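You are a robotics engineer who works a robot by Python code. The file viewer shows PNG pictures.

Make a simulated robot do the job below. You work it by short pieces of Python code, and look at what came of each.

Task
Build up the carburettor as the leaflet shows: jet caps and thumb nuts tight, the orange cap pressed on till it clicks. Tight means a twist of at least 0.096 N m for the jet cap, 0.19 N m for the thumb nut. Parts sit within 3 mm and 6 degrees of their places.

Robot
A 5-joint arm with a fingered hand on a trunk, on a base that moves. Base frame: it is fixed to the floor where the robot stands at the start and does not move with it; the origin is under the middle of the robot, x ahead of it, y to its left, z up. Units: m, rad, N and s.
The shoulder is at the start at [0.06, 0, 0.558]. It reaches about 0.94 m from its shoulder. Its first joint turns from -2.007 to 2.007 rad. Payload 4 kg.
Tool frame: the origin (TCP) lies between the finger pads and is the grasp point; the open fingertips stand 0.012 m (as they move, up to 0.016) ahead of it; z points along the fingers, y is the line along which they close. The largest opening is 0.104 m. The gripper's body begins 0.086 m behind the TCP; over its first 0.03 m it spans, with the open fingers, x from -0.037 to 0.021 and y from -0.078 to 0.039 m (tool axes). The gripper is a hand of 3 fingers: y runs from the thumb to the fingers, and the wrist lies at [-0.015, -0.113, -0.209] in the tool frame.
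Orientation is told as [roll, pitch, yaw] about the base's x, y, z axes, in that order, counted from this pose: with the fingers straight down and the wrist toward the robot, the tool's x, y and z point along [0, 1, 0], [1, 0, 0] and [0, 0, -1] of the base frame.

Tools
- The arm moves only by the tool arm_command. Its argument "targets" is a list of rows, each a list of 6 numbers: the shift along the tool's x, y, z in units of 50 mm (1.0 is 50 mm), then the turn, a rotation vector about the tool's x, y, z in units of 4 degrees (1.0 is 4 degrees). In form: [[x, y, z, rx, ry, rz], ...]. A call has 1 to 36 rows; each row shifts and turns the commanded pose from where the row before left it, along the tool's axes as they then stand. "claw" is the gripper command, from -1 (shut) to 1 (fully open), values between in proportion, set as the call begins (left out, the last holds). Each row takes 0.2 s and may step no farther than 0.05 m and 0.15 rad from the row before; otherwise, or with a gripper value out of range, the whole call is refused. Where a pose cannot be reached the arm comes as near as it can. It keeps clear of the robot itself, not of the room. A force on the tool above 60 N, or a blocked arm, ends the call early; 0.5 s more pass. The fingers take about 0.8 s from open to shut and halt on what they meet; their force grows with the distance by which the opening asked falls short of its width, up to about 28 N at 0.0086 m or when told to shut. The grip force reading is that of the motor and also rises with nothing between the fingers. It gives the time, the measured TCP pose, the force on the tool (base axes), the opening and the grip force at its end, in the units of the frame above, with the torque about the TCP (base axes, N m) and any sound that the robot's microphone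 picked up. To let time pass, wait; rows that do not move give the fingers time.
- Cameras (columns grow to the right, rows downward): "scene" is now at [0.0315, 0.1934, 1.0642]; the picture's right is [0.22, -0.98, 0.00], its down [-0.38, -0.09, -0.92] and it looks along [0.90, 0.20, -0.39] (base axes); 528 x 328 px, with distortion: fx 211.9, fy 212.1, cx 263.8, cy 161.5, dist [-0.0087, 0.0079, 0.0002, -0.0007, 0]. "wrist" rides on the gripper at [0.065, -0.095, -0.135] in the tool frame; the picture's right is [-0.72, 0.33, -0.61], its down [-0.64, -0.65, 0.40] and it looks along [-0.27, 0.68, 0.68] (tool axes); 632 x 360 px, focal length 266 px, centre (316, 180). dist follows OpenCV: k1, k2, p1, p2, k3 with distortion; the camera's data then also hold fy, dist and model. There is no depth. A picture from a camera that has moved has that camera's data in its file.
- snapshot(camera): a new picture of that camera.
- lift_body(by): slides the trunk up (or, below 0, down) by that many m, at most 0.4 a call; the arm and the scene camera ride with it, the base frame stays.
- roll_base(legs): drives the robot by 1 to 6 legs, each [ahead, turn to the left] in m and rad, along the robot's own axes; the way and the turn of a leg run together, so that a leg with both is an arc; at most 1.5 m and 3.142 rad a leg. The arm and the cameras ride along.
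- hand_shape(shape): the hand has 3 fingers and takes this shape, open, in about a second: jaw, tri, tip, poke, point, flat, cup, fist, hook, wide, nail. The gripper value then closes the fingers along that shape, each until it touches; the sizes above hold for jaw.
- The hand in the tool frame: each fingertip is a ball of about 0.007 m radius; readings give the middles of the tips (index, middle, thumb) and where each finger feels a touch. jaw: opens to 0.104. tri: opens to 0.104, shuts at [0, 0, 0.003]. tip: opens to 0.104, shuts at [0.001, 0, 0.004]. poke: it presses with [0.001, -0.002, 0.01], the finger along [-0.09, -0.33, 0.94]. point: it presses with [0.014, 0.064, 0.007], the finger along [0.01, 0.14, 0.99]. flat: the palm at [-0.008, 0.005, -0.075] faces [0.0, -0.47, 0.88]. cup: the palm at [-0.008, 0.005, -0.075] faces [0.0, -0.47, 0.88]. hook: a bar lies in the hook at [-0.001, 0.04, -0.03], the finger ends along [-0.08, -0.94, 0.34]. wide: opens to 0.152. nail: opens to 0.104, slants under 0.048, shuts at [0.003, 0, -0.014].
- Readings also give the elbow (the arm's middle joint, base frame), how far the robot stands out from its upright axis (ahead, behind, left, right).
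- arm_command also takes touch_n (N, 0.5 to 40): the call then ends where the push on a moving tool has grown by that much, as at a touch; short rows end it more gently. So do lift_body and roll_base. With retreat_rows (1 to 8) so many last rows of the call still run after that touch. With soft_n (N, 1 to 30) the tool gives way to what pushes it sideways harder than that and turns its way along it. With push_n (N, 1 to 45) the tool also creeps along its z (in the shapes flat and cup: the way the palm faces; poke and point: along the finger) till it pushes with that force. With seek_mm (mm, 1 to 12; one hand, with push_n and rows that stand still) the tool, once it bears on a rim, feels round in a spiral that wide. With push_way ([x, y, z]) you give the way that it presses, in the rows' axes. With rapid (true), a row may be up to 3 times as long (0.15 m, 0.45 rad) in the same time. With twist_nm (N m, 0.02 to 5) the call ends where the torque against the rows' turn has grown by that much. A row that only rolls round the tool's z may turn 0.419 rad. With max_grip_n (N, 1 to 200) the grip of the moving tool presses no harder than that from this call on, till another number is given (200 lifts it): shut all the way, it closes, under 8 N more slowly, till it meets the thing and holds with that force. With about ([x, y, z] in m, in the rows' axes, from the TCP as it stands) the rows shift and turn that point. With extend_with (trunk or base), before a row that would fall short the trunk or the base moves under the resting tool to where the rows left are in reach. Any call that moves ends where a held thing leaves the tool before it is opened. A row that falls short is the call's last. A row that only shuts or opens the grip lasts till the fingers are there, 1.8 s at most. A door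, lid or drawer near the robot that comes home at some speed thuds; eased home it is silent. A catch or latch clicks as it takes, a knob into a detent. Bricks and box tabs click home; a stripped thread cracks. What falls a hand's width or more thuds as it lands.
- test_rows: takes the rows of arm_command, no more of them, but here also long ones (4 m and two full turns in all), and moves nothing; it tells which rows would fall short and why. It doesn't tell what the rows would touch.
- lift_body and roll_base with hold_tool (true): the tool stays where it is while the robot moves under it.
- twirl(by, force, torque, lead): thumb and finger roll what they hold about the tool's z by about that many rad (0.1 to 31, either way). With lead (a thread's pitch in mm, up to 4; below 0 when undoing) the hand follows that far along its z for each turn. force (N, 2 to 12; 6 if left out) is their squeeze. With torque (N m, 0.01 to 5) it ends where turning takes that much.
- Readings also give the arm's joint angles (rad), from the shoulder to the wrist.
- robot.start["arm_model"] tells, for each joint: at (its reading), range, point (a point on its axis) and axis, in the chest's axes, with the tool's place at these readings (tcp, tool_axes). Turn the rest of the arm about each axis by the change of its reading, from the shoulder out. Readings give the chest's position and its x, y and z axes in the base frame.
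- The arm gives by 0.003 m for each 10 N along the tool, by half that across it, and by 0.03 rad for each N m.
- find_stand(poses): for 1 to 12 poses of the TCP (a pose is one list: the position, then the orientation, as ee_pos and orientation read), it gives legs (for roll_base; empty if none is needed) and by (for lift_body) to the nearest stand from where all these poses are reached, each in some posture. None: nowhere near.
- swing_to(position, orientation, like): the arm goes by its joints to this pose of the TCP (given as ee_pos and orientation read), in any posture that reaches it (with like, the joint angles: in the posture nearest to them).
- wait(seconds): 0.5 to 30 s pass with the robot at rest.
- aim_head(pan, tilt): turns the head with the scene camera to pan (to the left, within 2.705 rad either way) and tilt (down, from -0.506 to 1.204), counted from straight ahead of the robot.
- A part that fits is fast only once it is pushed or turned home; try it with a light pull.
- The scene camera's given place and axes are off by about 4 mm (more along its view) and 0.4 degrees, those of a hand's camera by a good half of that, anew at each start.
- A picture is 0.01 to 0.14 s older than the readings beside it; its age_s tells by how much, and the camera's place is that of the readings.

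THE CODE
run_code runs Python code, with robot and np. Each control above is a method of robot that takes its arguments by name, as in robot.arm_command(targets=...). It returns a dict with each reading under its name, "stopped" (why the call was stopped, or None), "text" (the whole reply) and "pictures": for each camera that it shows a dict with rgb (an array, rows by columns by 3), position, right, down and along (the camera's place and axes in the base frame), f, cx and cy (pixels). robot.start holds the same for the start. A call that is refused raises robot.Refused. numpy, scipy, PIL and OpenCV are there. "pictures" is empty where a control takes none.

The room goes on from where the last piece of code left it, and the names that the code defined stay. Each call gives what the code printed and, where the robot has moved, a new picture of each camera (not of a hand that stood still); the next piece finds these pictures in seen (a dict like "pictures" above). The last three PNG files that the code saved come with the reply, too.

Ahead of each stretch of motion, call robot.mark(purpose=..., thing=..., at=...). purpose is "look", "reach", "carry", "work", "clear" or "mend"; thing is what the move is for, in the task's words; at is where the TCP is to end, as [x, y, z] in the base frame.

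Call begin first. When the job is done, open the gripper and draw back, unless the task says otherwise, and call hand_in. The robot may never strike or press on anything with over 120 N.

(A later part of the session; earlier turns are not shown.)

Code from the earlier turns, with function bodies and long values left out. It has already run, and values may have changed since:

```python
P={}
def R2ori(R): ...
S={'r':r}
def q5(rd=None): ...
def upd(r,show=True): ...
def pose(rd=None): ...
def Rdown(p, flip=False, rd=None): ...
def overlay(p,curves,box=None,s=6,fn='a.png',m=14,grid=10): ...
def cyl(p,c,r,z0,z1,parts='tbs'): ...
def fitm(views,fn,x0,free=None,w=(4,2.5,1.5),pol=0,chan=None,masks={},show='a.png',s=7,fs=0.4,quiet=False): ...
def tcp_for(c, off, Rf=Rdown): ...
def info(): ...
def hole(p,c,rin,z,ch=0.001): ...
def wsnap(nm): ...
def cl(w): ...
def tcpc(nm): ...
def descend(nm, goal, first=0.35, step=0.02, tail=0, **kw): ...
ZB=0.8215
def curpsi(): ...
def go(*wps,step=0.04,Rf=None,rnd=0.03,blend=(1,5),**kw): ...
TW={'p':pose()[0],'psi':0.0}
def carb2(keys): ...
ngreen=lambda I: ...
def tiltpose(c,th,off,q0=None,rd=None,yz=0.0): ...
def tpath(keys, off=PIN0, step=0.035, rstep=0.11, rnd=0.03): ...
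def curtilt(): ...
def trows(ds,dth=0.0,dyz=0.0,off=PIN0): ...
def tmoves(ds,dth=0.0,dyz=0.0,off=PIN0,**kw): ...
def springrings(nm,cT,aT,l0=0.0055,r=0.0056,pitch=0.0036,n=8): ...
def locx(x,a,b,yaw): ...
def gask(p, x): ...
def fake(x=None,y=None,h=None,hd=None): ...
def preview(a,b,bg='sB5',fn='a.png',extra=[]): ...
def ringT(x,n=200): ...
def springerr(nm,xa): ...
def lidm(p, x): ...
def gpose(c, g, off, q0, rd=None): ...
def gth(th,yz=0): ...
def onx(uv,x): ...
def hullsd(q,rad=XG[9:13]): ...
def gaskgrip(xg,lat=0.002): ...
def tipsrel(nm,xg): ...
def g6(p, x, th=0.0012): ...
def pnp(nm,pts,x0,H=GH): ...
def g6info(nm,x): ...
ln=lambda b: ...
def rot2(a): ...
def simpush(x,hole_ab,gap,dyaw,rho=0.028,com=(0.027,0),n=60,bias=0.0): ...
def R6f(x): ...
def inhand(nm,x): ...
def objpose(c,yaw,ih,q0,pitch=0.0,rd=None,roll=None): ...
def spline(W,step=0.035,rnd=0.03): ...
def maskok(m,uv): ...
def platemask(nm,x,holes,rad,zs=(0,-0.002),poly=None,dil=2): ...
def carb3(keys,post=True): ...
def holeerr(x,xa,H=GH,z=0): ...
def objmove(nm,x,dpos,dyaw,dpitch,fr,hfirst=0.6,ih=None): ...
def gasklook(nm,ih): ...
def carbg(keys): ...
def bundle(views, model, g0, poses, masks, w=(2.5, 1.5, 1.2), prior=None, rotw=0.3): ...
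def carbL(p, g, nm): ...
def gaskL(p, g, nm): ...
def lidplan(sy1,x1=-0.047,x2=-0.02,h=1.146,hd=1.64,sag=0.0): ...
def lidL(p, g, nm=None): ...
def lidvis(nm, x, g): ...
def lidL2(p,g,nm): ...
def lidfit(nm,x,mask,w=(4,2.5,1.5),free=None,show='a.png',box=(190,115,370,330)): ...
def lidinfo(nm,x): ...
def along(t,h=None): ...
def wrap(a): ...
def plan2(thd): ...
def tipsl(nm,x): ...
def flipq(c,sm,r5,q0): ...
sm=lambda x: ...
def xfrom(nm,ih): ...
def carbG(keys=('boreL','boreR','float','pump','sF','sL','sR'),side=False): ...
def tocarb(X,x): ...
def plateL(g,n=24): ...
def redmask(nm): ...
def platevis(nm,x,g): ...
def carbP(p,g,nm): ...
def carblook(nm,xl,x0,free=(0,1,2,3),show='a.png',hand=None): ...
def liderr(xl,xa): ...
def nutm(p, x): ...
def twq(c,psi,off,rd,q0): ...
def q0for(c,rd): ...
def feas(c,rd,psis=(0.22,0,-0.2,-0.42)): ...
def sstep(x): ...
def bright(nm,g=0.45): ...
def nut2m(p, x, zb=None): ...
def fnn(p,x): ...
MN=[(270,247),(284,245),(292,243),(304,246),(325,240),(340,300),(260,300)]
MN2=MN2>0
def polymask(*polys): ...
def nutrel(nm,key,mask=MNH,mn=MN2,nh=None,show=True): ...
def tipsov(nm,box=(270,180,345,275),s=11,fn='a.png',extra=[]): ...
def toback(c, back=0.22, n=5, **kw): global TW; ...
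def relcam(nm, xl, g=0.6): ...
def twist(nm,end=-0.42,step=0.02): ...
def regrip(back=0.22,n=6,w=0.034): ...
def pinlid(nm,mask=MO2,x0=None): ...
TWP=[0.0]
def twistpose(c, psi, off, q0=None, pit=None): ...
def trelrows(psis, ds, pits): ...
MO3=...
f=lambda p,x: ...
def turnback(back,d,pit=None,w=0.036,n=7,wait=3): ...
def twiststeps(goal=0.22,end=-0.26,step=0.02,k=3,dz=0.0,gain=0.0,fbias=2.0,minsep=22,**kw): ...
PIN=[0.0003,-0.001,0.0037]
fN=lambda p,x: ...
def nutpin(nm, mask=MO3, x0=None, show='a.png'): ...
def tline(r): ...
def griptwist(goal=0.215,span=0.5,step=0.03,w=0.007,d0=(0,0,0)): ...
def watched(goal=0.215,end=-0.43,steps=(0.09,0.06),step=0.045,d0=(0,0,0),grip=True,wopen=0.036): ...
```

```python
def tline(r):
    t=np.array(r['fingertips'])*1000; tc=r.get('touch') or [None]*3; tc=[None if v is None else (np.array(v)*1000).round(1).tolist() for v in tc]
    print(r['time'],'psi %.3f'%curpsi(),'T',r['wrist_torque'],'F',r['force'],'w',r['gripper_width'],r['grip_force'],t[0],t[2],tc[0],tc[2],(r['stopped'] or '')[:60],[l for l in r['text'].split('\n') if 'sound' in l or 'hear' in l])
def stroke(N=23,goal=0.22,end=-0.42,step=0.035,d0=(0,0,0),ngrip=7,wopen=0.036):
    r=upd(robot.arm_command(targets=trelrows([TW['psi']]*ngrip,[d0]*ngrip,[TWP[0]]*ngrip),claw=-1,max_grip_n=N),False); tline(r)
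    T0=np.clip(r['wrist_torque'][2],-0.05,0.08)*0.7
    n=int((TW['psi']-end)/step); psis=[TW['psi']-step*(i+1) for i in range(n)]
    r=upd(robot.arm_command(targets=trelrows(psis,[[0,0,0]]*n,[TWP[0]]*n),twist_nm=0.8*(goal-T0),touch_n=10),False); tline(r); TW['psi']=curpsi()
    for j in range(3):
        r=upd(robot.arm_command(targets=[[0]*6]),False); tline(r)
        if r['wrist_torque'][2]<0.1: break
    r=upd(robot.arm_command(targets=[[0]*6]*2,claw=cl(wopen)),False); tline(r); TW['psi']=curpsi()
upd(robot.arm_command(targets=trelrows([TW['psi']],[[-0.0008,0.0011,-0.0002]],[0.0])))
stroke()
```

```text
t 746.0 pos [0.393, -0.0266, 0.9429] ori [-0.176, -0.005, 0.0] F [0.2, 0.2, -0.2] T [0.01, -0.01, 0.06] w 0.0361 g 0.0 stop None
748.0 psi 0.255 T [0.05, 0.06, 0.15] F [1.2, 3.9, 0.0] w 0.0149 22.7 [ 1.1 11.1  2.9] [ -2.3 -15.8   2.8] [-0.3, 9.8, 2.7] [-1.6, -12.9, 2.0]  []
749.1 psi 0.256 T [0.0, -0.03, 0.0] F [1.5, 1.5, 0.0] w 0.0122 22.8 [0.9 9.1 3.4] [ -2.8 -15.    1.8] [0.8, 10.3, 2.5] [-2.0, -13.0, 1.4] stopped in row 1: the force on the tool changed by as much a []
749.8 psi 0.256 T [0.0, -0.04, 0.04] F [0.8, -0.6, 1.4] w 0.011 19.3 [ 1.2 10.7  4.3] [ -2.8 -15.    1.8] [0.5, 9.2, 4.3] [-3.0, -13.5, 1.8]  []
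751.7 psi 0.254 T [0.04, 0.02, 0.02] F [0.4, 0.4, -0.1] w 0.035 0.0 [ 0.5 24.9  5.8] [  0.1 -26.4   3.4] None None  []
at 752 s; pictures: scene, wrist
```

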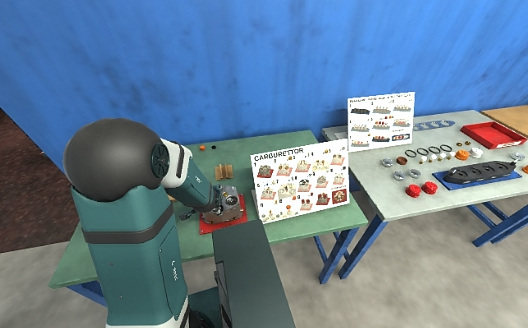

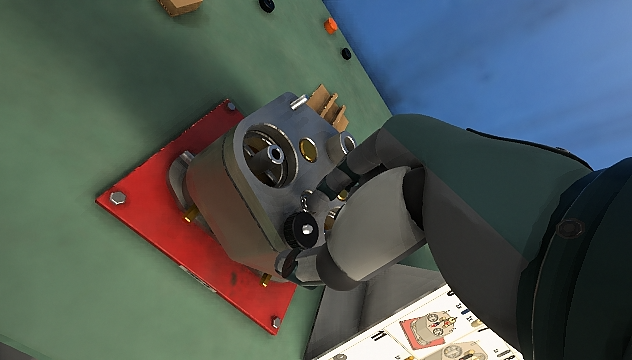

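```python
def adaptive(N=14,goal=0.215,end=-0.43,step=0.06,ngrip=7,wopen=0.036,Nmax=21,d0=(0,0,0)):
    res='end'; hist=[]
    r=upd(robot.arm_command(targets=trelrows([TW['psi']]*ngrip,[d0]*ngrip,[TWP[0]]*ngrip),claw=-1,max_grip_n=N),False); tline(r)
    while TW['psi']-step>=end-1e-6:
        psis=[TW['psi']-step/2,TW['psi']-step]
        r=upd(robot.arm_command(targets=trelrows(psis,[[0,0,0]]*2,[TWP[0]]*2),max_grip_n=N),False); TW['psi']=psis[-1]; tline(r)
        t=np.array(r['fingertips'])*1000; hist.append(r['wrist_torque'][2]); sep=t[0,1]-t[2,1]
        if r['stopped'] or r['force'][2]>5 or sep<22 or t[0,0]-t[2,0]>11 or abs(t[0,0]+t[2,0])>11 or min(t[0,2],t[2,2])<-0.5: res='bad'; break
        if hist[-1]>=goal+0.035 or (len(hist)>1 and np.mean(hist[-2:])>=goal):
            for j in range(2):
                r=upd(robot.arm_command(targets=[[0]*6]),False); tline(r)
            res='tight'; break
        if hist[-1]>0.009*N and sep>29.5: N=min(Nmax,N+2)
    r=upd(robot.arm_command(targets=[[0]*6]*2,claw=cl(wopen)),False); tline(r); print(res); return res
TW['psi']=0.255
adaptive()
```

```text
758.1 psi 0.254 T [-0.03, 0.0, 0.05] F [-1.3, -0.6, -0.1] w 0.0172 13.7 [ 1.  14.2  3. ] [ -0.4 -17.    3.5] [-0.1, 10.5, 4.5] [-0.5, -12.8, 3.4]  []
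759.0 psi 0.200 T [-0.02, 0.01, 0.05] F [0.5, 0.6, 0.5] w 0.0169 5.7 [ 1.  14.2  3. ] [ -0.4 -17.    3.5] [0.2, 11.1, 3.5] [-0.4, -13.1, 2.2]  []
759.9 psi 0.138 T [0.02, 0.03, 0.02] F [1.4, 2.5, 0.0] w 0.0168 12.0 [ 0.4 13.6  3.9] [  1.3 -17.1   3. ] [-0.9, 10.8, 4.3] [-0.9, -13.4, 3.3]  []
760.8 psi 0.076 T [-0.02, 0.01, 0.04] F [2.2, 3.7, -0.4] w 0.016 14.0 [ 0.6 13.2  4. ] [  0.5 -14.9   2.2] [-0.4, 11.6, 4.2] [0.8, -11.4, 3.6]  []
761.6 psi 0.019 T [0.02, -0.02, 0.08] F [3.0, 3.6, 0.7] w 0.0155 13.6 [ 0.6 13.2  4. ] [  0.1 -15.7   2.9] [0.6, 11.6, 3.9] [0.1, -12.1, 3.6]  []
762.5 psi -0.039 T [0.01, -0.02, 0.1] F [5.0, 5.6, -1.3] w 0.0153 14.1 [ 0.6 13.2  4. ] [  0.5 -14.1   2.3] [0.3, 12.0, 3.1] [-0.1, -12.0, 2.5]  []
763.4 psi -0.103 T [0.0, -0.03, 0.08] F [3.8, 7.6, 0.0] w 0.0152 13.8 [ 0.6 13.2  4. ] [  0.4 -14.2   1.8] [0.5, 10.8, 4.3] [-0.2, -12.5, 1.9]  []
764.1 psi -0.157 T [0.02, -0.02, 0.13] F [5.0, 7.0, 0.2] w 0.0153 13.8 [ 0.6 13.2  4. ] [ -1.  -14.3   1.8] [-1.0, 10.5, 3.2] [-1.8, -12.2, 2.7]  []
765.0 psi -0.222 T [-0.07, 0.14, 0.09] F [4.7, 8.5, 0.6] w 0.0153 14.3 [ 1.4 11.3  3.1] [  0.3 -13.4   2.2] [0.6, 10.1, 2.5] [0.2, -11.5, 1.9]  []
765.8 psi -0.278 T [0.04, -0.02, 0.11] F [4.1, 8.2, 0.8] w 0.0126 14.0 [ 2.  10.5  3.1] [  0.  -12.7   2.4] [1.6, 10.1, 2.7] [-0.3, -12.6, 1.5]  []
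766.6 psi -0.343 T [0.02, 0.02, 0.18] F [4.4, 10.0, 0.7] w 0.012 14.0 [ 2.  10.5  3.1] [ -0.6 -14.1   2.4] [2.1, 9.9, 2.8] [-0.6, -11.6, 2.2]  []
767.5 psi -0.393 T [0.01, -0.06, 0.09] F [10.0, 12.1, 0.6] w 0.0117 14.1 [0.9 9.6 2.5] [  1.  -12.1   1.3] [1.3, 8.9, 2.8] [0.5, -10.2, 2.1]  []
769.8 psi -0.399 T [-0.03, -0.01, 0.0] F [-0.1, 0.2, 0.3] w 0.0363 0.2 [ 0.6 25.1  4.3] [  0.4 -26.1   3.1] None None  []
bad
at 770 s; pictures: scene, wrist
```

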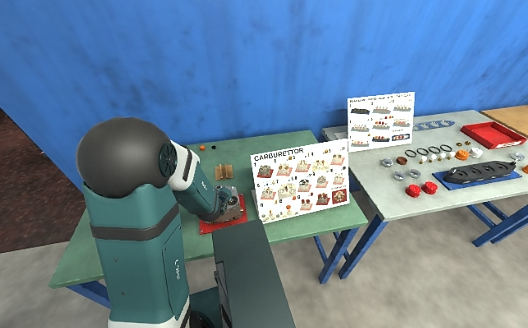

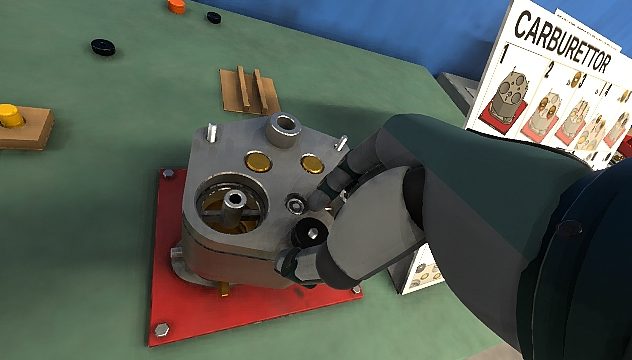

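```python
print(S['r']['text'])
MO5=polymask([(270,253),(285,246),(302,244),(324,239),(326,215),(335,203),(320,212),(306,210),(304,195),(320,175),(345,150),(385,110),(632,110),(632,360),(420,360),(410,260),(360,300),(320,300),(270,290)])
wsnap('nA25'); R,pin,xn=nutpin('nA25',MO5)
for k in ['nA9','nA10','nA11','nA12','nA13','nA14','nA15','nA18','nA20','nA22','nA23','nA24','nA25']:
    rd=P[k]['rd']; tp,tR=pose(rd); print(k,rd['time'],(tp+tR@PIN).round(4),q5(rd),rd['chest position'],np.round(rd['chest axes'][0],4))
```

```text
time: 769.8
ee_pos: [0.3948, -0.0224, 0.9417]
orientation: [0.308, -0.013, -0.654]
force: [-0.1, 0.2, 0.3]
mean force: [1.61, 2.66, 0.08]
wrist_torque: [-0.03, -0.01, 0.0]
gripper_width: 0.0363
grip_force: 0.2
shape: tip
fingertips: [[0.0006, 0.0251, 0.0043], [-0.0092, -0.0043, -0.048], [0.0004, -0.0261, 0.0031]]
joint angles: [1.904, 0.302, 0.0, 2.506, 0.0, -0.384, 0.48]
elbow: [0.1114, 0.0249, 1.4598]
joints allow a turn about the tool's z of: [0.0, 0.0]
trunk travel left (down, up): [-0.659, 0.331]
robot x, y, heading: [-0.0176, 0.0062, 1.625]
stands out: [0.286, 0.286, 0.326, 0.449]
chest position: [-0.0178, 0.0049, 1.1454]
chest axes: [[-0.0562, 0.9984, 0.0], [-0.9984, -0.0562, 0.0], [0.0, 0.0, 1.0]]
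head pan, tilt: [-1.85, 0.75]
fit [424.6 -27.5 931.1  -1.7   0.   -0.1] med 0.2 n 285
yaw,roll,pitch [-0.97  0.01 -0.08]
fit [-34.8   0.4  12.3  12.6   3.3  15.3] med 0.14 n 70
pinch [-29.508    6.4349   7.7774] pinch-nut [5.2602 6.0337]
nA9 581.4 [ 0.3903 -0.0262  0.9384] [ 1.859  0.281  2.442 -0.241 -0.253] [-0.0179, 0.0054, 1.1466] [-0.0563  0.9984  0.    ]
nA10 595.5 [ 0.3922 -0.0263  0.9396] [ 1.922  0.295  2.508 -0.367  0.473] [-0.018, 0.0054, 1.1466] [-0.0563  0.9984  0.    ]
nA11 600.5 [ 0.3911 -0.0276  0.9376] [ 1.923  0.293  2.508 -0.367  0.476] [-0.0178, 0.0053, 1.1466] [-0.0562  0.9984  0.    ]
nA12 607.9 [ 0.3898 -0.0257  0.9408] [ 1.861  0.279  2.442 -0.236 -0.246] [-0.0178, 0.0054, 1.1466] [-0.0563  0.9984  0.    ]
nA13 628.5 [ 0.3914 -0.0269  0.9388] [ 1.868  0.281  2.471 -0.314 -0.168] [-0.0175, 0.0054, 1.1467] [-0.0562  0.9984 -0.0001]
nA14 629.2 [ 0.3915 -0.0254  0.937 ] [ 1.866  0.286  2.471 -0.319 -0.162] [-0.0175, 0.0054, 1.1467] [-0.0563  0.9984  0.    ]
nA15 634.9 [ 0.3905 -0.0278  0.9369] [ 1.868  0.288  2.471 -0.321 -0.162] [-0.0176, 0.0045, 1.1457] [-0.0561  0.9984  0.0008]
nA18 661.8 [ 0.3921 -0.0245  0.94  ] [ 1.862  0.283  2.457 -0.279 -0.157] [-0.0181, 0.0045, 1.1459] [-0.0563  0.9984  0.    ]
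nA20 681.1 [ 0.3915 -0.0227  0.9389] [ 1.855  0.283  2.468 -0.305 -0.176] [-0.0172, 0.005, 1.1453] [-0.0563  0.9984  0.    ]
nA22 705.8 [ 0.3922 -0.0259  0.9388] [ 1.827  0.29   2.501 -0.403 -0.557] [-0.0179, 0.0059, 1.1459] [-0.0563  0.9984  0.    ]
nA23 719.4 [ 0.3926 -0.0242  0.9376] [ 1.878  0.288  2.454 -0.272 -0.01 ] [-0.0177, 0.0049, 1.1455] [-0.0562  0.9984  0.    ]
nA24 741.9 [ 0.392  -0.0284  0.9395] [ 1.857  0.283  2.443 -0.253 -0.291] [-0.0179, 0.005, 1.1452] [-0.0563  0.9984  0.    ]
nA25 769.8 [ 0.3949 -0.0207  0.9383] [ 1.904  0.302  2.506 -0.384  0.48 ] [-0.0178, 0.0049, 1.1454] [-0.0562  0.9984  0.    ]
at 773 s; pictures: a.png
```

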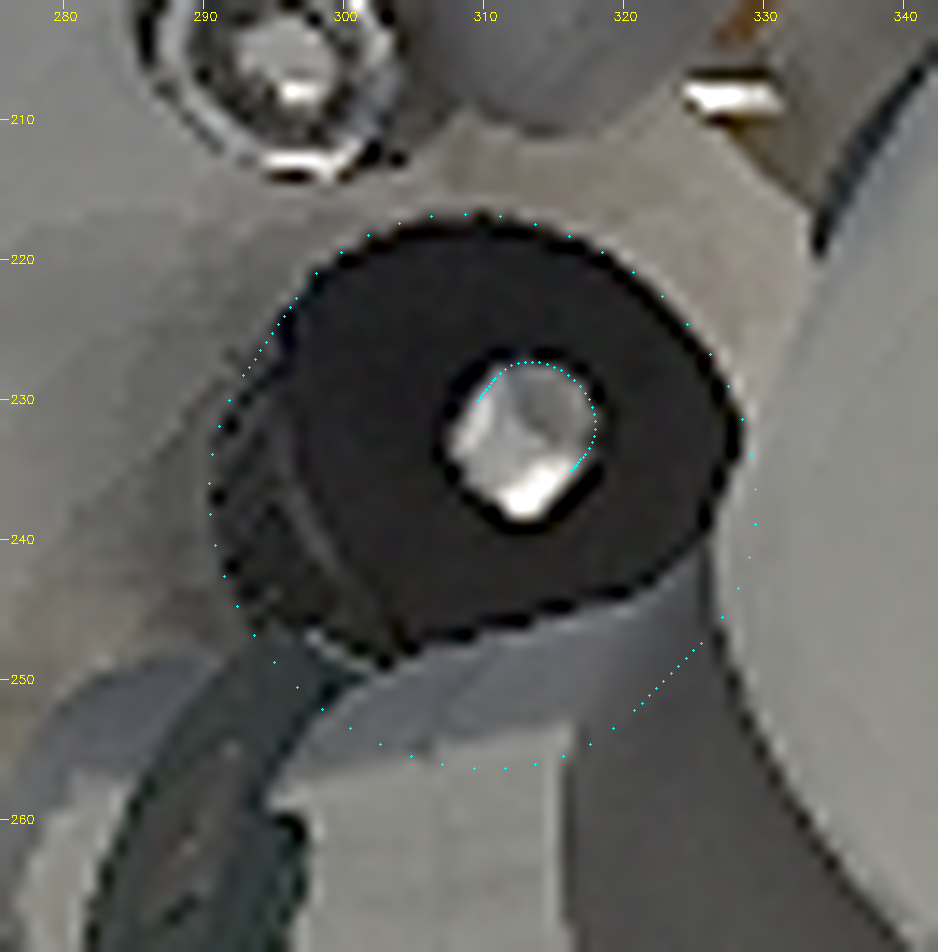

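```python
TW['psi']=curpsi(); TWP[0]=float(pose()[1][2,1])
turnback(0.32,[-0.0052,-0.0052,0.0002],0.01,w=0.036,n=8,wait=0); info()
wsnap('nA26'); R,pin,xn=nutpin('nA26')
```

```text
t 779.1 pos [0.3865, -0.0285, 0.9427] ori [-0.225, 0.001, 0.056] F [0.6, -0.5, 0.4] T [-0.04, -0.01, -0.01] w 0.0357 g 0.1 stop None
shape: tip
fingertips: [[0.0006, 0.0251, 0.0043], [-0.0088, -0.0048, -0.0479], [0.0004, -0.0261, 0.0031]]
fit [426.5 -26.3 930.2  -0.9   0.2  -0.8] med 0.18 n 205
yaw,roll,pitch [-0.53  0.1  -0.45]
fit [-34.2  -0.4  12.3  12.6   3.3  15.3] med 0.28 n 96
pinch [-41.1334  -3.1853   9.2963] pinch-nut [-6.9368 -2.7709]
at 779 s; pictures: scene, wrist, a.png
```

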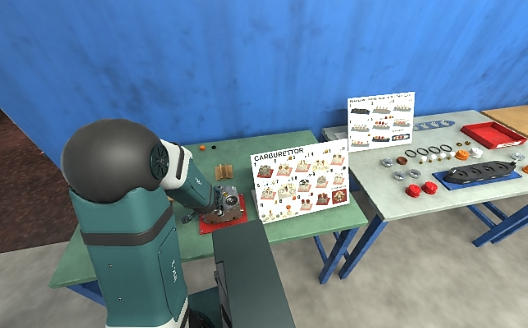

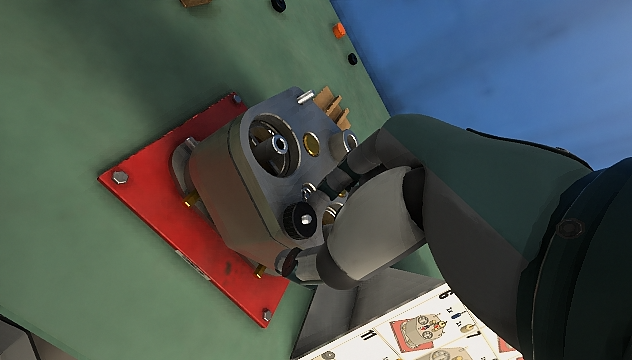

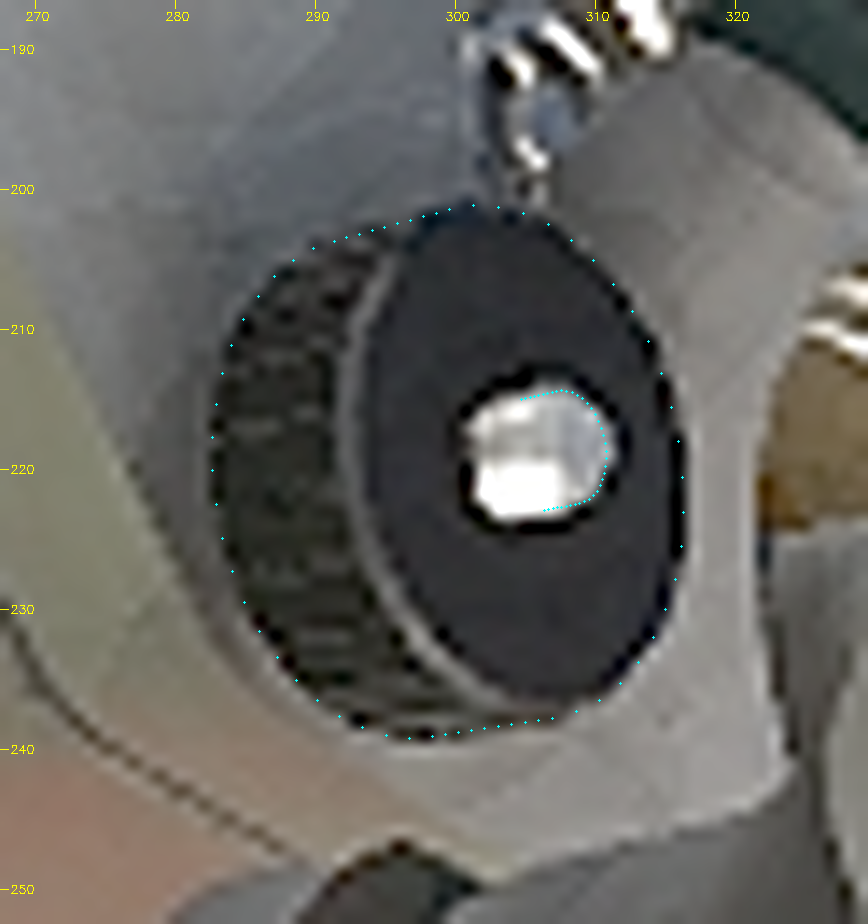

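```python
d=np.array([0.0063,0.0030,-0.0008])
upd(robot.arm_command(targets=trelrows([0.32]*2,[d*0.6,d],[0.01]*2)))
wsnap('nA27'); R,pin,xn=nutpin('nA27')
```

```text
t 783.4 pos [0.393, -0.0255, 0.9422] ori [-0.216, -0.001, 0.055] F [-1.0, 0.0, -0.2] T [-0.01, 0.0, -0.02] w 0.0357 g 0.1 stop None
fit [426.7 -25.8 930.9  -1.7   1.   -0.6] med 0.26 n 196
yaw,roll,pitch [-0.96  0.58 -0.34]
fit [-33.8  -0.5  12.3  12.6   3.3  15.3] med 0.27 n 81
pinch [-34.4493  -0.0121   8.2592] pinch-nut [-0.6282  0.4785]
at 783 s; pictures: scene, wrist, a.png
```

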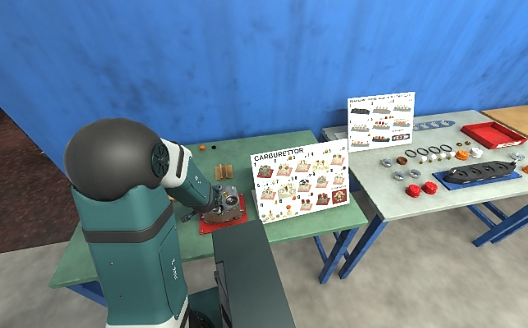

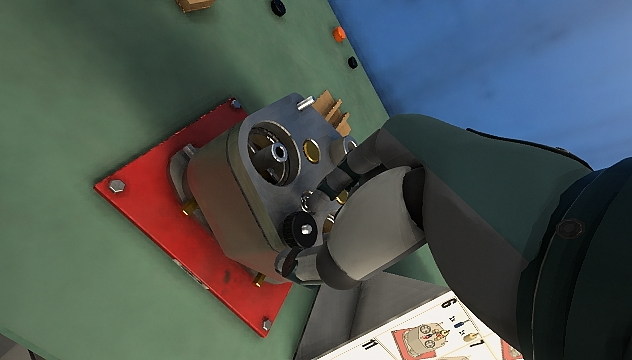

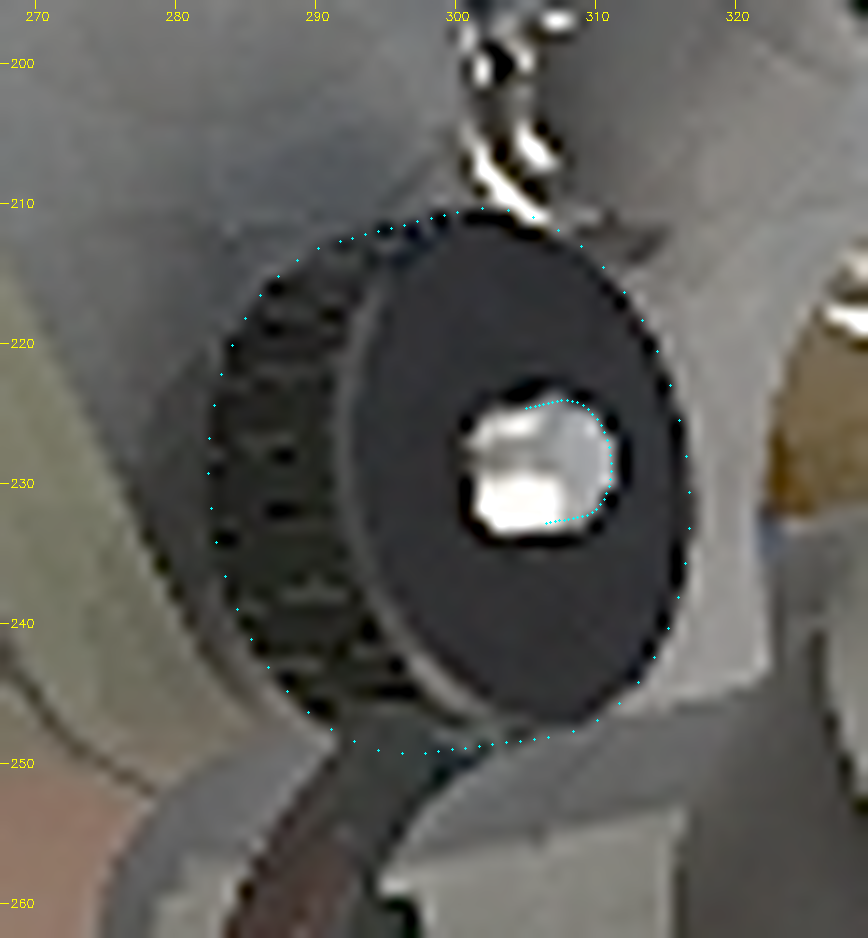

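```python
def brisk(N=20,nm=0.2,end=-0.40,step=0.11,ngrip=6,wopen=0.036,d0=(0,0,0)):
    p0=TW['psi']; psis=[p0]*ngrip+[p0-0.05]
    while psis[-1]-step>=end-1e-6: psis.append(psis[-1]-step)
    r=upd(robot.arm_command(targets=trelrows(psis,[d0]*len(psis),[TWP[0]]*len(psis)),claw=-1,max_grip_n=N,twist_nm=nm),False); tline(r); print(r['stopped'],len(psis))
    TW['psi']=curpsi() if r['stopped'] else psis[-1]; r0=r
    r=upd(robot.arm_command(targets=[[0]*6]),False); tline(r)
    r=upd(robot.arm_command(targets=[[0]*6]*2,claw=cl(wopen)),False); tline(r); return r0
r0=brisk()
```

```text
791.0 psi -0.392 T [-0.01, 0.06, 0.16] F [3.6, 7.1, -0.4] w 0.0102 20.3 [4.  8.  2.6] [-11.3 -10.9  -0.2] [4.6, 7.4, 3.4] [-10.6, -9.9, 0.9]  []
None 13
791.3 psi -0.392 T [-0.03, 0.07, 0.15] F [5.3, 8.9, -0.1] w 0.0101 19.9 [4.  8.  2.6] [-11.3 -10.9  -0.2] [3.7, 7.8, 2.7] [-11.4, -10.9, 0.8]  []
793.5 psi -0.396 T [-0.04, 0.0, -0.02] F [0.3, 0.5, 0.3] w 0.0385 0.1 [ 1.2 25.7  4.4] [ -0.1 -25.9   3.4] None None  []
at 794 s; pictures: scene, wrist
```

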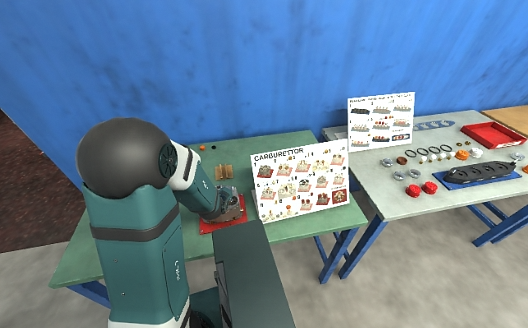

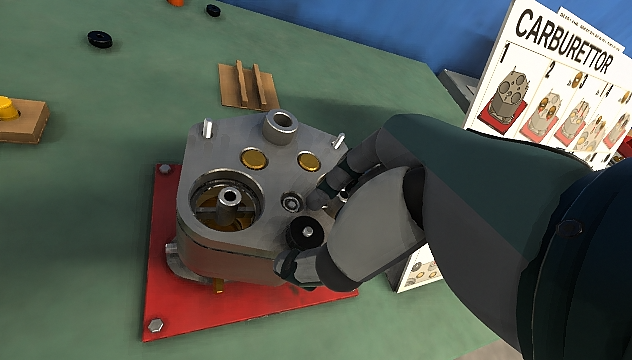

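```python
print(TW,TWP)
turnback(0.32,[0,0,0],0.01,w=0.036,n=8,wait=0); info()
wsnap('nA28'); R,pin,xn=nutpin('nA28')
```

```text
{'p': array([ 0.3908, -0.0271,  0.9412]), 'psi': -0.38999999999999996} [0.01]
t 799.3 pos [0.3928, -0.0251, 0.9403] ori [-0.217, 0.009, 0.059] F [0.1, 0.0, 0.8] T [-0.02, -0.03, -0.01] w 0.038 g 0.1 stop None
shape: tip
fingertips: [[0.0003, 0.0243, 0.0047], [-0.0091, -0.0042, -0.0472], [-0.0001, -0.0259, 0.0034]]
fit [425.5 -26.6 930.6  -1.4   0.6  -0.1] med 0.18 n 177
yaw,roll,pitch [-0.8   0.34 -0.05]
fit [-34.2   0.1  12.3  12.6   3.3  15.3] med 0.21 n 79
pinch [-33.3384  -0.0331   7.29  ] pinch-nut [ 0.8207 -0.1732]
at 799 s; pictures: scene, wrist, a.png
```

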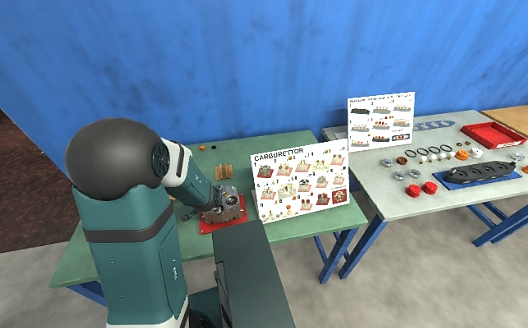

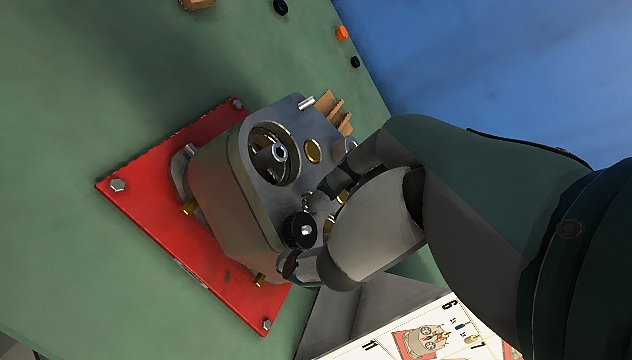

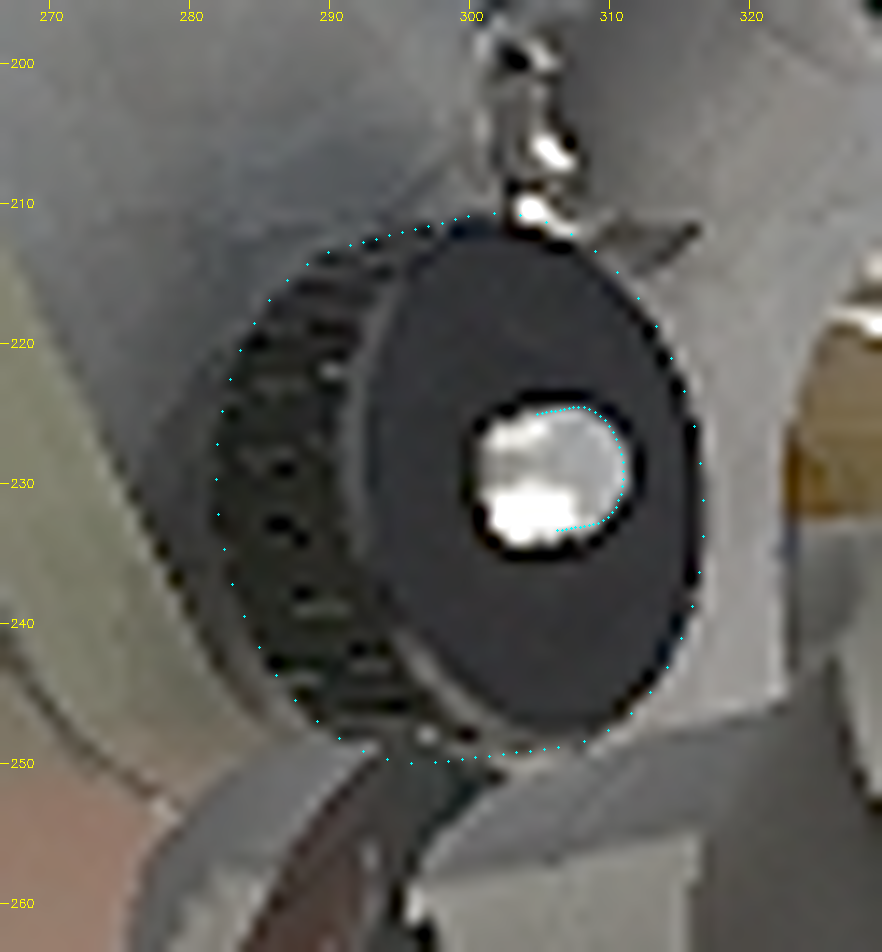

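```python
def brisk(N=20,nm=0.2,end=-0.40,step=0.11,ngrip=6,wopen=0.036,d0=(0,0,0),lean=0.0):
    p0=TW['psi']; psis=[p0]*ngrip+[p0-0.05]
    while psis[-1]-step>=end-1e-6: psis.append(psis[-1]-step)
    y0=R2ori(Rdown(TW['p']))[2]; ex=np.array([-np.sin(y0),np.cos(y0),0])
    ds=[np.array(d0)-ex*lean*min(1,(p0-p)/0.4) for p in psis]
    r=upd(robot.arm_command(targets=trelrows(psis,ds,[TWP[0]]*len(psis)),claw=-1,max_grip_n=N,twist_nm=nm),False); tline(r); print(r['stopped'],len(psis))
    TW['psi']=curpsi() if r['stopped'] else psis[-1]; r0=r
    for j in range(2):
        r=upd(robot.arm_command(targets=[[0]*6]),False); tline(r)
    r=upd(robot.arm_command(targets=[[0]*6]*2,claw=cl(wopen)),False); tline(r); return r0
r0=brisk(N=15,nm=0.175,end=-0.29,d0=(-0.0004,0,0.0006),lean=0.0015)
```

```text
807.2 psi -0.290 T [-0.02, -0.03, 0.06] F [-2.2, -8.2, -0.1] w 0.0131 15.0 [0.6 9.2 3.7] [ -5.8 -12.8   2. ] [0.9, 8.1, 3.8] [-3.7, -12.0, 1.7]  []
None 12
807.5 psi -0.291 T [0.01, -0.01, 0.05] F [-3.6, -9.3, 0.1] w 0.0131 14.9 [0.6 9.2 3.7] [ -3.7 -13.3   2.2] [1.0, 8.3, 3.0] [-2.7, -11.9, 2.3]  []
807.8 psi -0.291 T [0.01, 0.01, 0.1] F [-3.7, -8.9, 0.0] w 0.013 15.3 [0.6 9.2 3.7] [ -3.7 -13.3   2.2] [1.2, 9.2, 2.5] [-3.2, -12.4, 1.5]  []
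809.6 psi -0.284 T [0.0, 0.01, 0.05] F [-0.7, -0.3, -0.3] w 0.0337 0.0 [ 0.3 25.   3. ] [  0.1 -27.2   4.3] None None  []
at 810 s; pictures: scene, wrist
```

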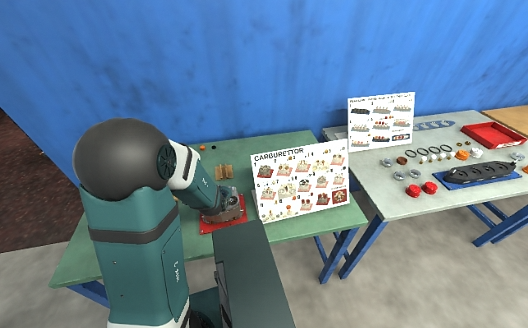

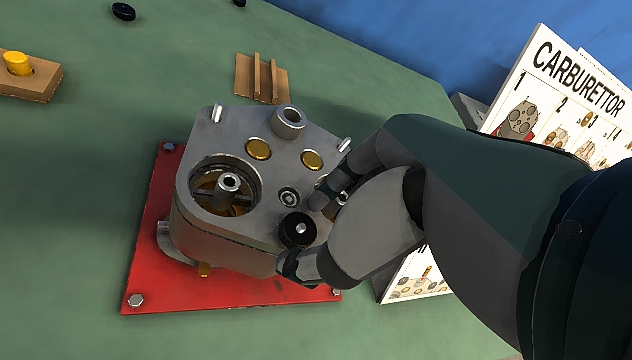

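```python
turnback(0.32,[0.0004,0.0015,0],0.01,w=0.036,n=7,wait=0); info()
wsnap('nA29'); R,pin,xn=nutpin('nA29')
```

```text
t 815.2 pos [0.3928, -0.0263, 0.9435] ori [-0.215, 0.004, 0.054] F [0.7, 0.4, 1.0] T [0.02, 0.01, -0.02] w 0.0336 g 0.0 stop None
shape: tip
fingertips: [[0.0003, 0.025, 0.003], [-0.0086, -0.0042, -0.0484], [0.0001, -0.0272, 0.0043]]
fit [425.8 -27.2 931.   -1.3   0.8   0.1] med 0.21 n 185
yaw,roll,pitch [-0.76  0.45  0.04]
fit [-34.3   0.1  12.3  12.6   3.3  15.3] med 0.24 n 83
pinch [-33.4903  -0.2668   8.7867] pinch-nut [ 0.7839 -0.3911]
at 815 s; pictures: scene, wrist, a.png
```

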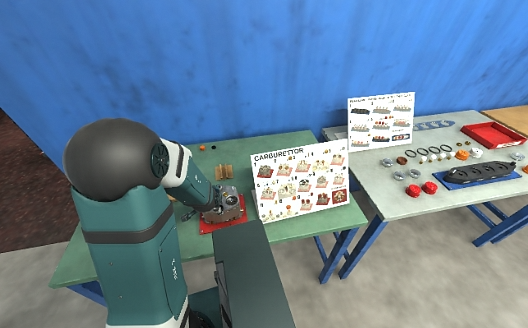

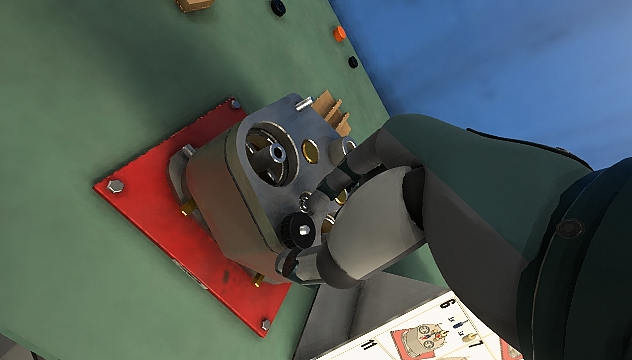

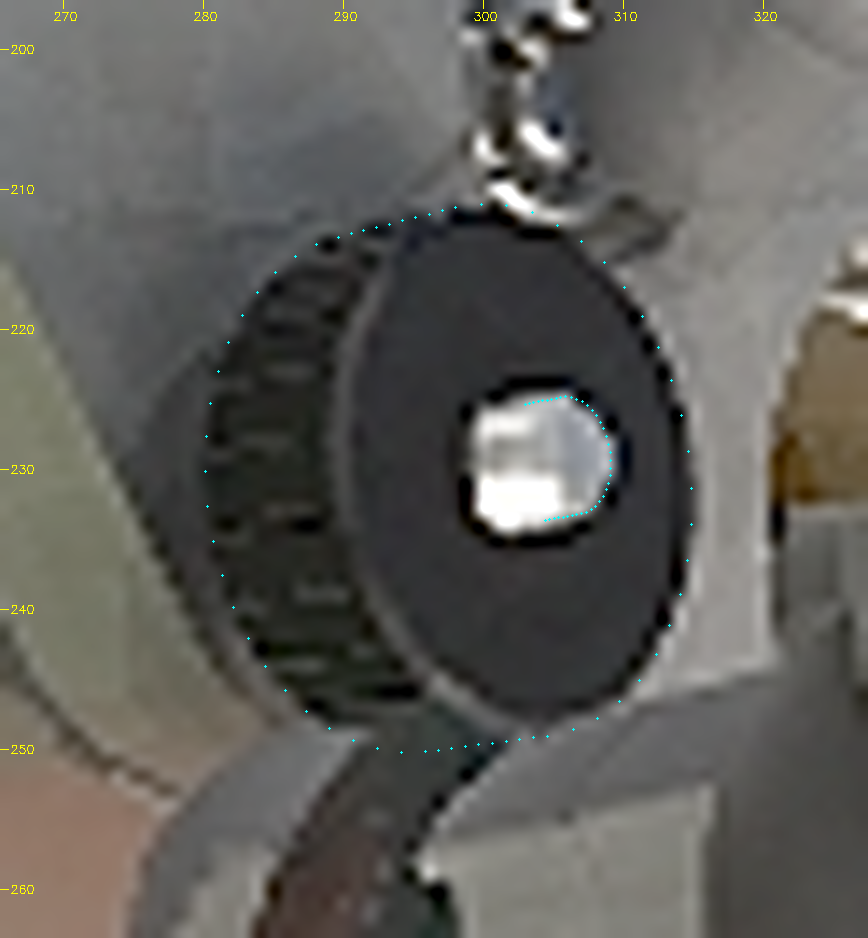

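```python
def Tnut(r):
    # torque about the nut's axis (midway between the tips)
    tp,tR=pose(r); t=np.array(r['fingertips']); m=tR@((t[0]+t[2])/2); F=np.array(r['force']); return r['wrist_torque'][2]-(m[0]*F[1]-m[1]*F[0])
def brisk2(N=21,nm=0.24,end=-0.29,step=0.11,ngrip=6,wopen=0.036,d0=(0,0,0),Ns=(21,19,17,15,13,11),good=0.215):
    p0=TW['psi']; psis=[p0]*ngrip+[p0-0.05]
    while psis[-1]-step>=end-1e-6: psis.append(psis[-1]-step)
    r=upd(robot.arm_command(targets=trelrows(psis,[d0]*len(psis),[TWP[0]]*len(psis)),claw=-1,max_grip_n=N,twist_nm=nm),False); tline(r); H=[Tnut(r)]
    TW['psi']=curpsi() if r['stopped'] else psis[-1]
    for n_ in Ns:
        r=upd(robot.arm_command(targets=[[0]*6],max_grip_n=n_),False); tline(r); H.append(Tnut(r))
        if H[-1]<0.08 or (len(H)>=3 and np.mean(H[-3:])>good): break
    r=upd(robot.arm_command(targets=[[0]*6]*2,claw=cl(wopen)),False); tline(r); print(np.round(H,3)); return H
H=brisk2(d0=(-0.0008,0.0009,-0.0006))
```

```text
821.7 psi -0.275 T [-0.03, 0.03, 0.25] F [7.0, 7.5, 1.9] w 0.0073 21.2 [2.6 9.3 3.7] [-10.5 -12.3   0.7] [2.3, 9.3, 4.7] [-10.8, -11.6, 1.5]  []
822.3 psi -0.276 T [0.02, 0.04, 0.26] F [6.2, 7.3, 1.8] w 0.0074 21.0 [2.6 9.3 3.7] [ -9.8 -11.8   0.7] [2.4, 9.0, 2.0] [-10.1, -10.7, 1.1]  []
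822.9 psi -0.278 T [0.0, -0.02, 0.1] F [5.7, 3.1, 2.7] w 0.0055 18.9 [ 0.7 10.   4.2] [ -7.  -12.9   2.1] [0.4, 9.6, 3.6] [-6.6, -11.8, 2.8]  []
823.6 psi -0.284 T [-0.01, 0.0, 0.04] F [2.6, -0.2, 0.9] w 0.0059 17.2 [ 3.8 10.4  4. ] [ -7.  -12.9   2.1] [2.9, 7.9, 3.9] [-7.3, -11.9, 1.8]  []
824.7 psi -0.289 T [-0.03, 0.02, -0.02] F [0.0, -0.2, 0.2] w 0.0367 0.1 [-0.1 24.9  3.4] [ -0.3 -25.9   3. ] None None  []
[0.258 0.267 0.1   0.039]
at 825 s; pictures: scene, wrist
```

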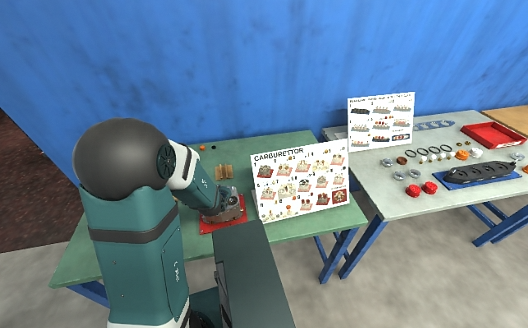

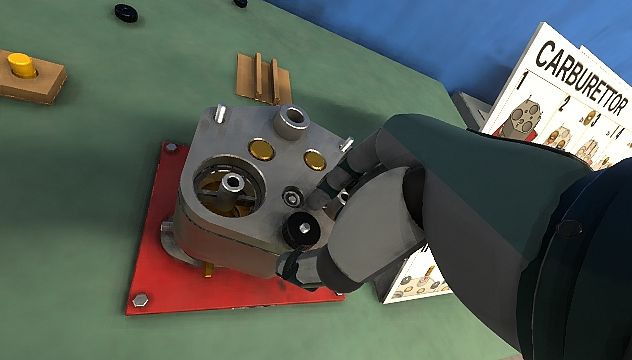

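```python
ks={}
for k,p in P.items():
    rd=p.get('rd')
    if rd:
        for kk in rd: ks.setdefault(kk,[]).append(k)
for kk,v in ks.items(): print(kk,len(v),v[:3], P[v[0]]['rd'][kk] if len(v)<30 else '')
LOG=[]
_upd0=upd
STD=set(S['r'].keys())|{'touch','mean force','fingers rolled','strokes'}
def upd(r,show=True):
    LOG.append({k:v for k,v in r.items() if k!='pictures'})
    ex={k:r[k] for k in r if k not in STD}
    if ex: print('   EXTRA',ex)
    return _upd0(r,show)
print(S['r']['text'])
```

```text
stopped 227 ['L1', 'L2', 'L3'] 
text 227 ['L1', 'L2', 'L3'] 
time 227 ['L1', 'L2', 'L3'] 
ee_pos 227 ['L1', 'L2', 'L3'] 
orientation 227 ['L1', 'L2', 'L3'] 
force 227 ['L1', 'L2', 'L3'] 
wrist_torque 227 ['L1', 'L2', 'L3'] 
gripper_width 227 ['L1', 'L2', 'L3'] 
grip_force 227 ['L1', 'L2', 'L3'] 
shape 227 ['L1', 'L2', 'L3'] 
fingertips 227 ['L1', 'L2', 'L3'] 
joint angles 227 ['L1', 'L2', 'L3'] 
elbow 227 ['L1', 'L2', 'L3'] 
trunk travel left (down, up) 227 ['L1', 'L2', 'L3'] 
robot x, y, heading 227 ['L1', 'L2', 'L3'] 
stands out 227 ['L1', 'L2', 'L3'] 
chest position 227 ['L1', 'L2', 'L3'] 
chest axes 227 ['L1', 'L2', 'L3'] 
head pan, tilt 227 ['L1', 'L2', 'L3'] 
joints allow a turn about the tool's z of 195 ['c1', 'v1', 'v2'] 
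mean force 54 ['rA2', 'rA6', 'rA7'] 
touch 103 ['rA2', 'rA3', 'rA4'] 
stopped in row 6 2 ['rA5', 'sB2'] the force on the tool changed by as much as was asked; the commanded pose now lies on the row's line, as far along as the tool got
stopped in row 10 1 ['kA5'] the force on the tool changed by as much as was asked; the commanded pose now lies on the row's line, as far along as the tool got
fingers rolled 9 ['kA6', 'kA7', 'kB6'] 12.147
strokes 9 ['kA6', 'kA7', 'kB6'] 16
stopped in row 19 1 ['kA9'] the torque grew by the amount asked; the commanded pose is now the measured one
stopped in row 9 2 ['kB5', 'bA5'] the force on the tool changed by as much as was asked; the commanded pose now lies on the row's line, as far along as the tool got
stopped in row 7 1 ['bB5'] the force on the tool changed by as much as was asked; the commanded pose now lies on the row's line, as far along as the tool got
stopped in row 8 1 ['sC3'] the force on the tool changed by as much as was asked; the commanded pose now lies on the row's line, as far along as the tool got
stopped in row 5 4 ['gA4', 'gS1', 'nA5'] the held thing left the tool; the commanded pose is now the measured one
stopped in row 4 1 ['gC2'] the force on the tool changed by as much as was asked; the commanded pose now lies on the row's line, as far along as the tool got
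stopped in row 11 2 ['nA4', 'nA4b'] the force on the tool changed by as much as was asked; the commanded pose now lies on the row's line, as far along as the tool got
time: 824.7
ee_pos: [0.3915, -0.0273, 0.941]
orientation: [0.202, 0.006, -0.543]
force: [0.0, -0.2, 0.2]
mean force: [0.77, 0.73, 1.0]
wrist_torque: [-0.03, 0.02, -0.02]
gripper_width: 0.0367
grip_force: 0.1
shape: tip
fingertips: [[-0.0001, 0.0249, 0.0034], [-0.0083, -0.0033, -0.0484], [-0.0003, -0.0259, 0.003]]
joint angles: [1.908, 0.288, 0.0, 2.473, 0.0, -0.286, 0.33]
elbow: [0.1055, 0.0284, 1.457]
joints allow a turn about the tool's z of: [0.0, 0.0]
trunk travel left (down, up): [-0.659, 0.331]
robot x, y, heading: [-0.0176, 0.0062, 1.625]
stands out: [0.286, 0.286, 0.326, 0.451]
chest position: [-0.0187, 0.0045, 1.1456]
chest axes: [[-0.0562, 0.9984, 0.0], [-0.9984, -0.0562, 0.0], [0.0, 0.0, 1.0]]
head pan, tilt: [-1.85, 0.75]
at 825 s; pictures: none, as the robot has not moved
```

```python
def nutb(p,x): return cyl(p,x[:2],0.0126,x[2]-0.009,x[2]-0.0009,'tbs')+hole(p,x[:2],0.0032,x[2],0.0007)
for k,m in(('nA0',None),('nA1',MN),('nA2',MN2)):
    b=bright(k); c0=[0.469,0.1415,ZB+0.0123] if k!='nA2' else [0.4725,0.1425,ZB+0.0123]
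    x=fitm([b],nutb,c0,free=[0,1],w=(3,2,1.2),masks={} if m is None else {b:m},show=None); tp,tR=pose(P[k]['rd']); print(k,tR.T@(x-tcpc(k))*1000)
tp=pose()[0]; N2=np.array([0.7437,0.143])
robot.mark(purpose='reach',thing='thumb nut',at=[0.744,0.143,0.833])
go(tp+[0,0,0.06],[0.56,0.06,1.0],[N2[0],N2[1],0.93],[N2[0],N2[1],0.885],step=0.035,rnd=0.04,blend=(2,7),max_grip_n=200)
wsnap('nB0'); b=bright('nB0'); XN=fitm([b],nutb,[*N2,ZB+0.0123],free=[0,1],w=(4,2.5,1.2),show=None)
overlay(b,[X for X,_ in nutb(P[b],XN)],s=14,fn='a.png',m=10)
```

```text
fit [468.4 141.1 833.8] med 0.14 n 98
nA0 [-1.5678 -2.3423 61.2064]
fit [469.  141.3 833.8] med 0.19 n 75
nA1 [ 0.1666 -2.4114  2.1321]
fit [472.3 142.2 833.8] med 0.16 n 67
nA2 [ 2.3895  1.2022 -1.0701]
t 828.5 pos [0.743, 0.1441, 0.8855] ori [0.002, 0.0, 0.081] F [0.0, -0.6, -1.0] T [-0.01, 0.02, 0.04] w 0.0365 g 0.0 stop None
   err [-0.7  1.1  0.5] [ 0.002   0.0002 -0.0017]
fit [742.7 142.2 833.8] med 0.13 n 94
at 829 s; pictures: scene, wrist, a.png
```

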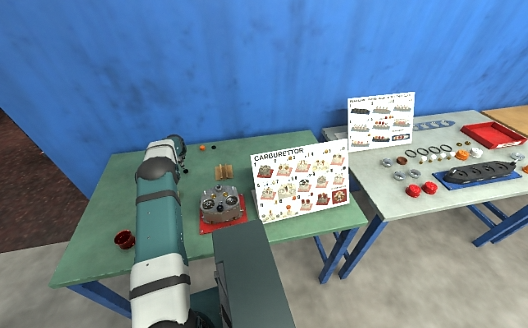

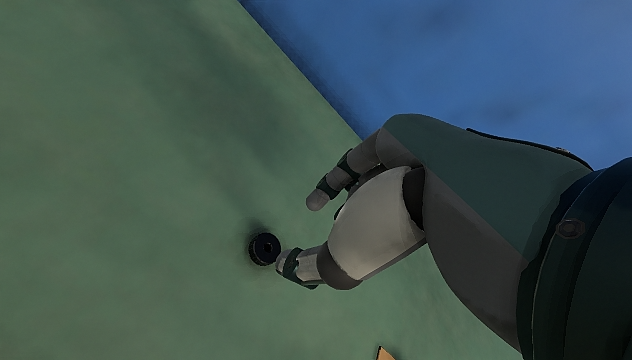

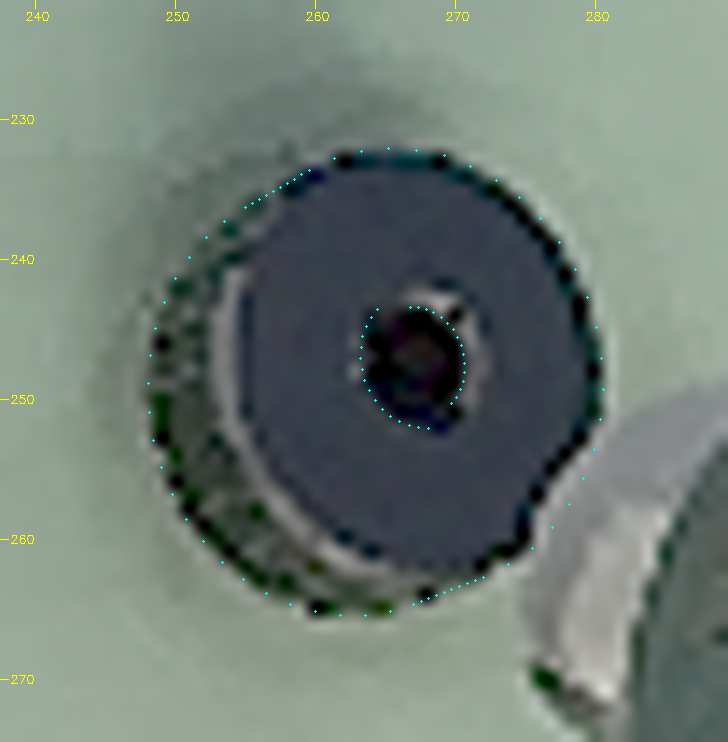

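```python
OFFN=np.array([0.0004,-0.0005,0.0035])
g=tcp_for([XN[0],XN[1],ZB+0.0075+0.0015],OFFN); print(g)
descend('nB0',g); info()
wsnap('nB1'); b=bright('nB1'); x=fitm([b],nutb,XN,free=[0,1],w=(3,2,1.2),masks={b:MO3},show=None)
overlay(b,[X for X,_ in nutb(P[b],x)],s=10,fn='a.png',m=22); tp,tR=pose(); print(tR.T@(x-tcpc('nB1'))*1000,tcpc('nB1'))
```

```text
[0.7433 0.1418 0.834 ]
t 833.5 pos [0.7451, 0.1418, 0.8335] ori [0.001, 0.002, 0.079] F [-0.3, 0.7, -0.6] T [-0.02, 0.0, 0.02] w 0.0365 g 0.1 stop None
shape: tip
fingertips: [[0.0007, 0.025, 0.004], [-0.0094, -0.0042, -0.0462], [-0.0003, -0.0259, 0.003]]
fit [744.1 142.1 833.8] med 0.16 n 74
[ 0.6965 -0.4898  0.425 ] [0.7447 0.1415 0.8342]
at 833 s; pictures: scene, wrist, a.png
```

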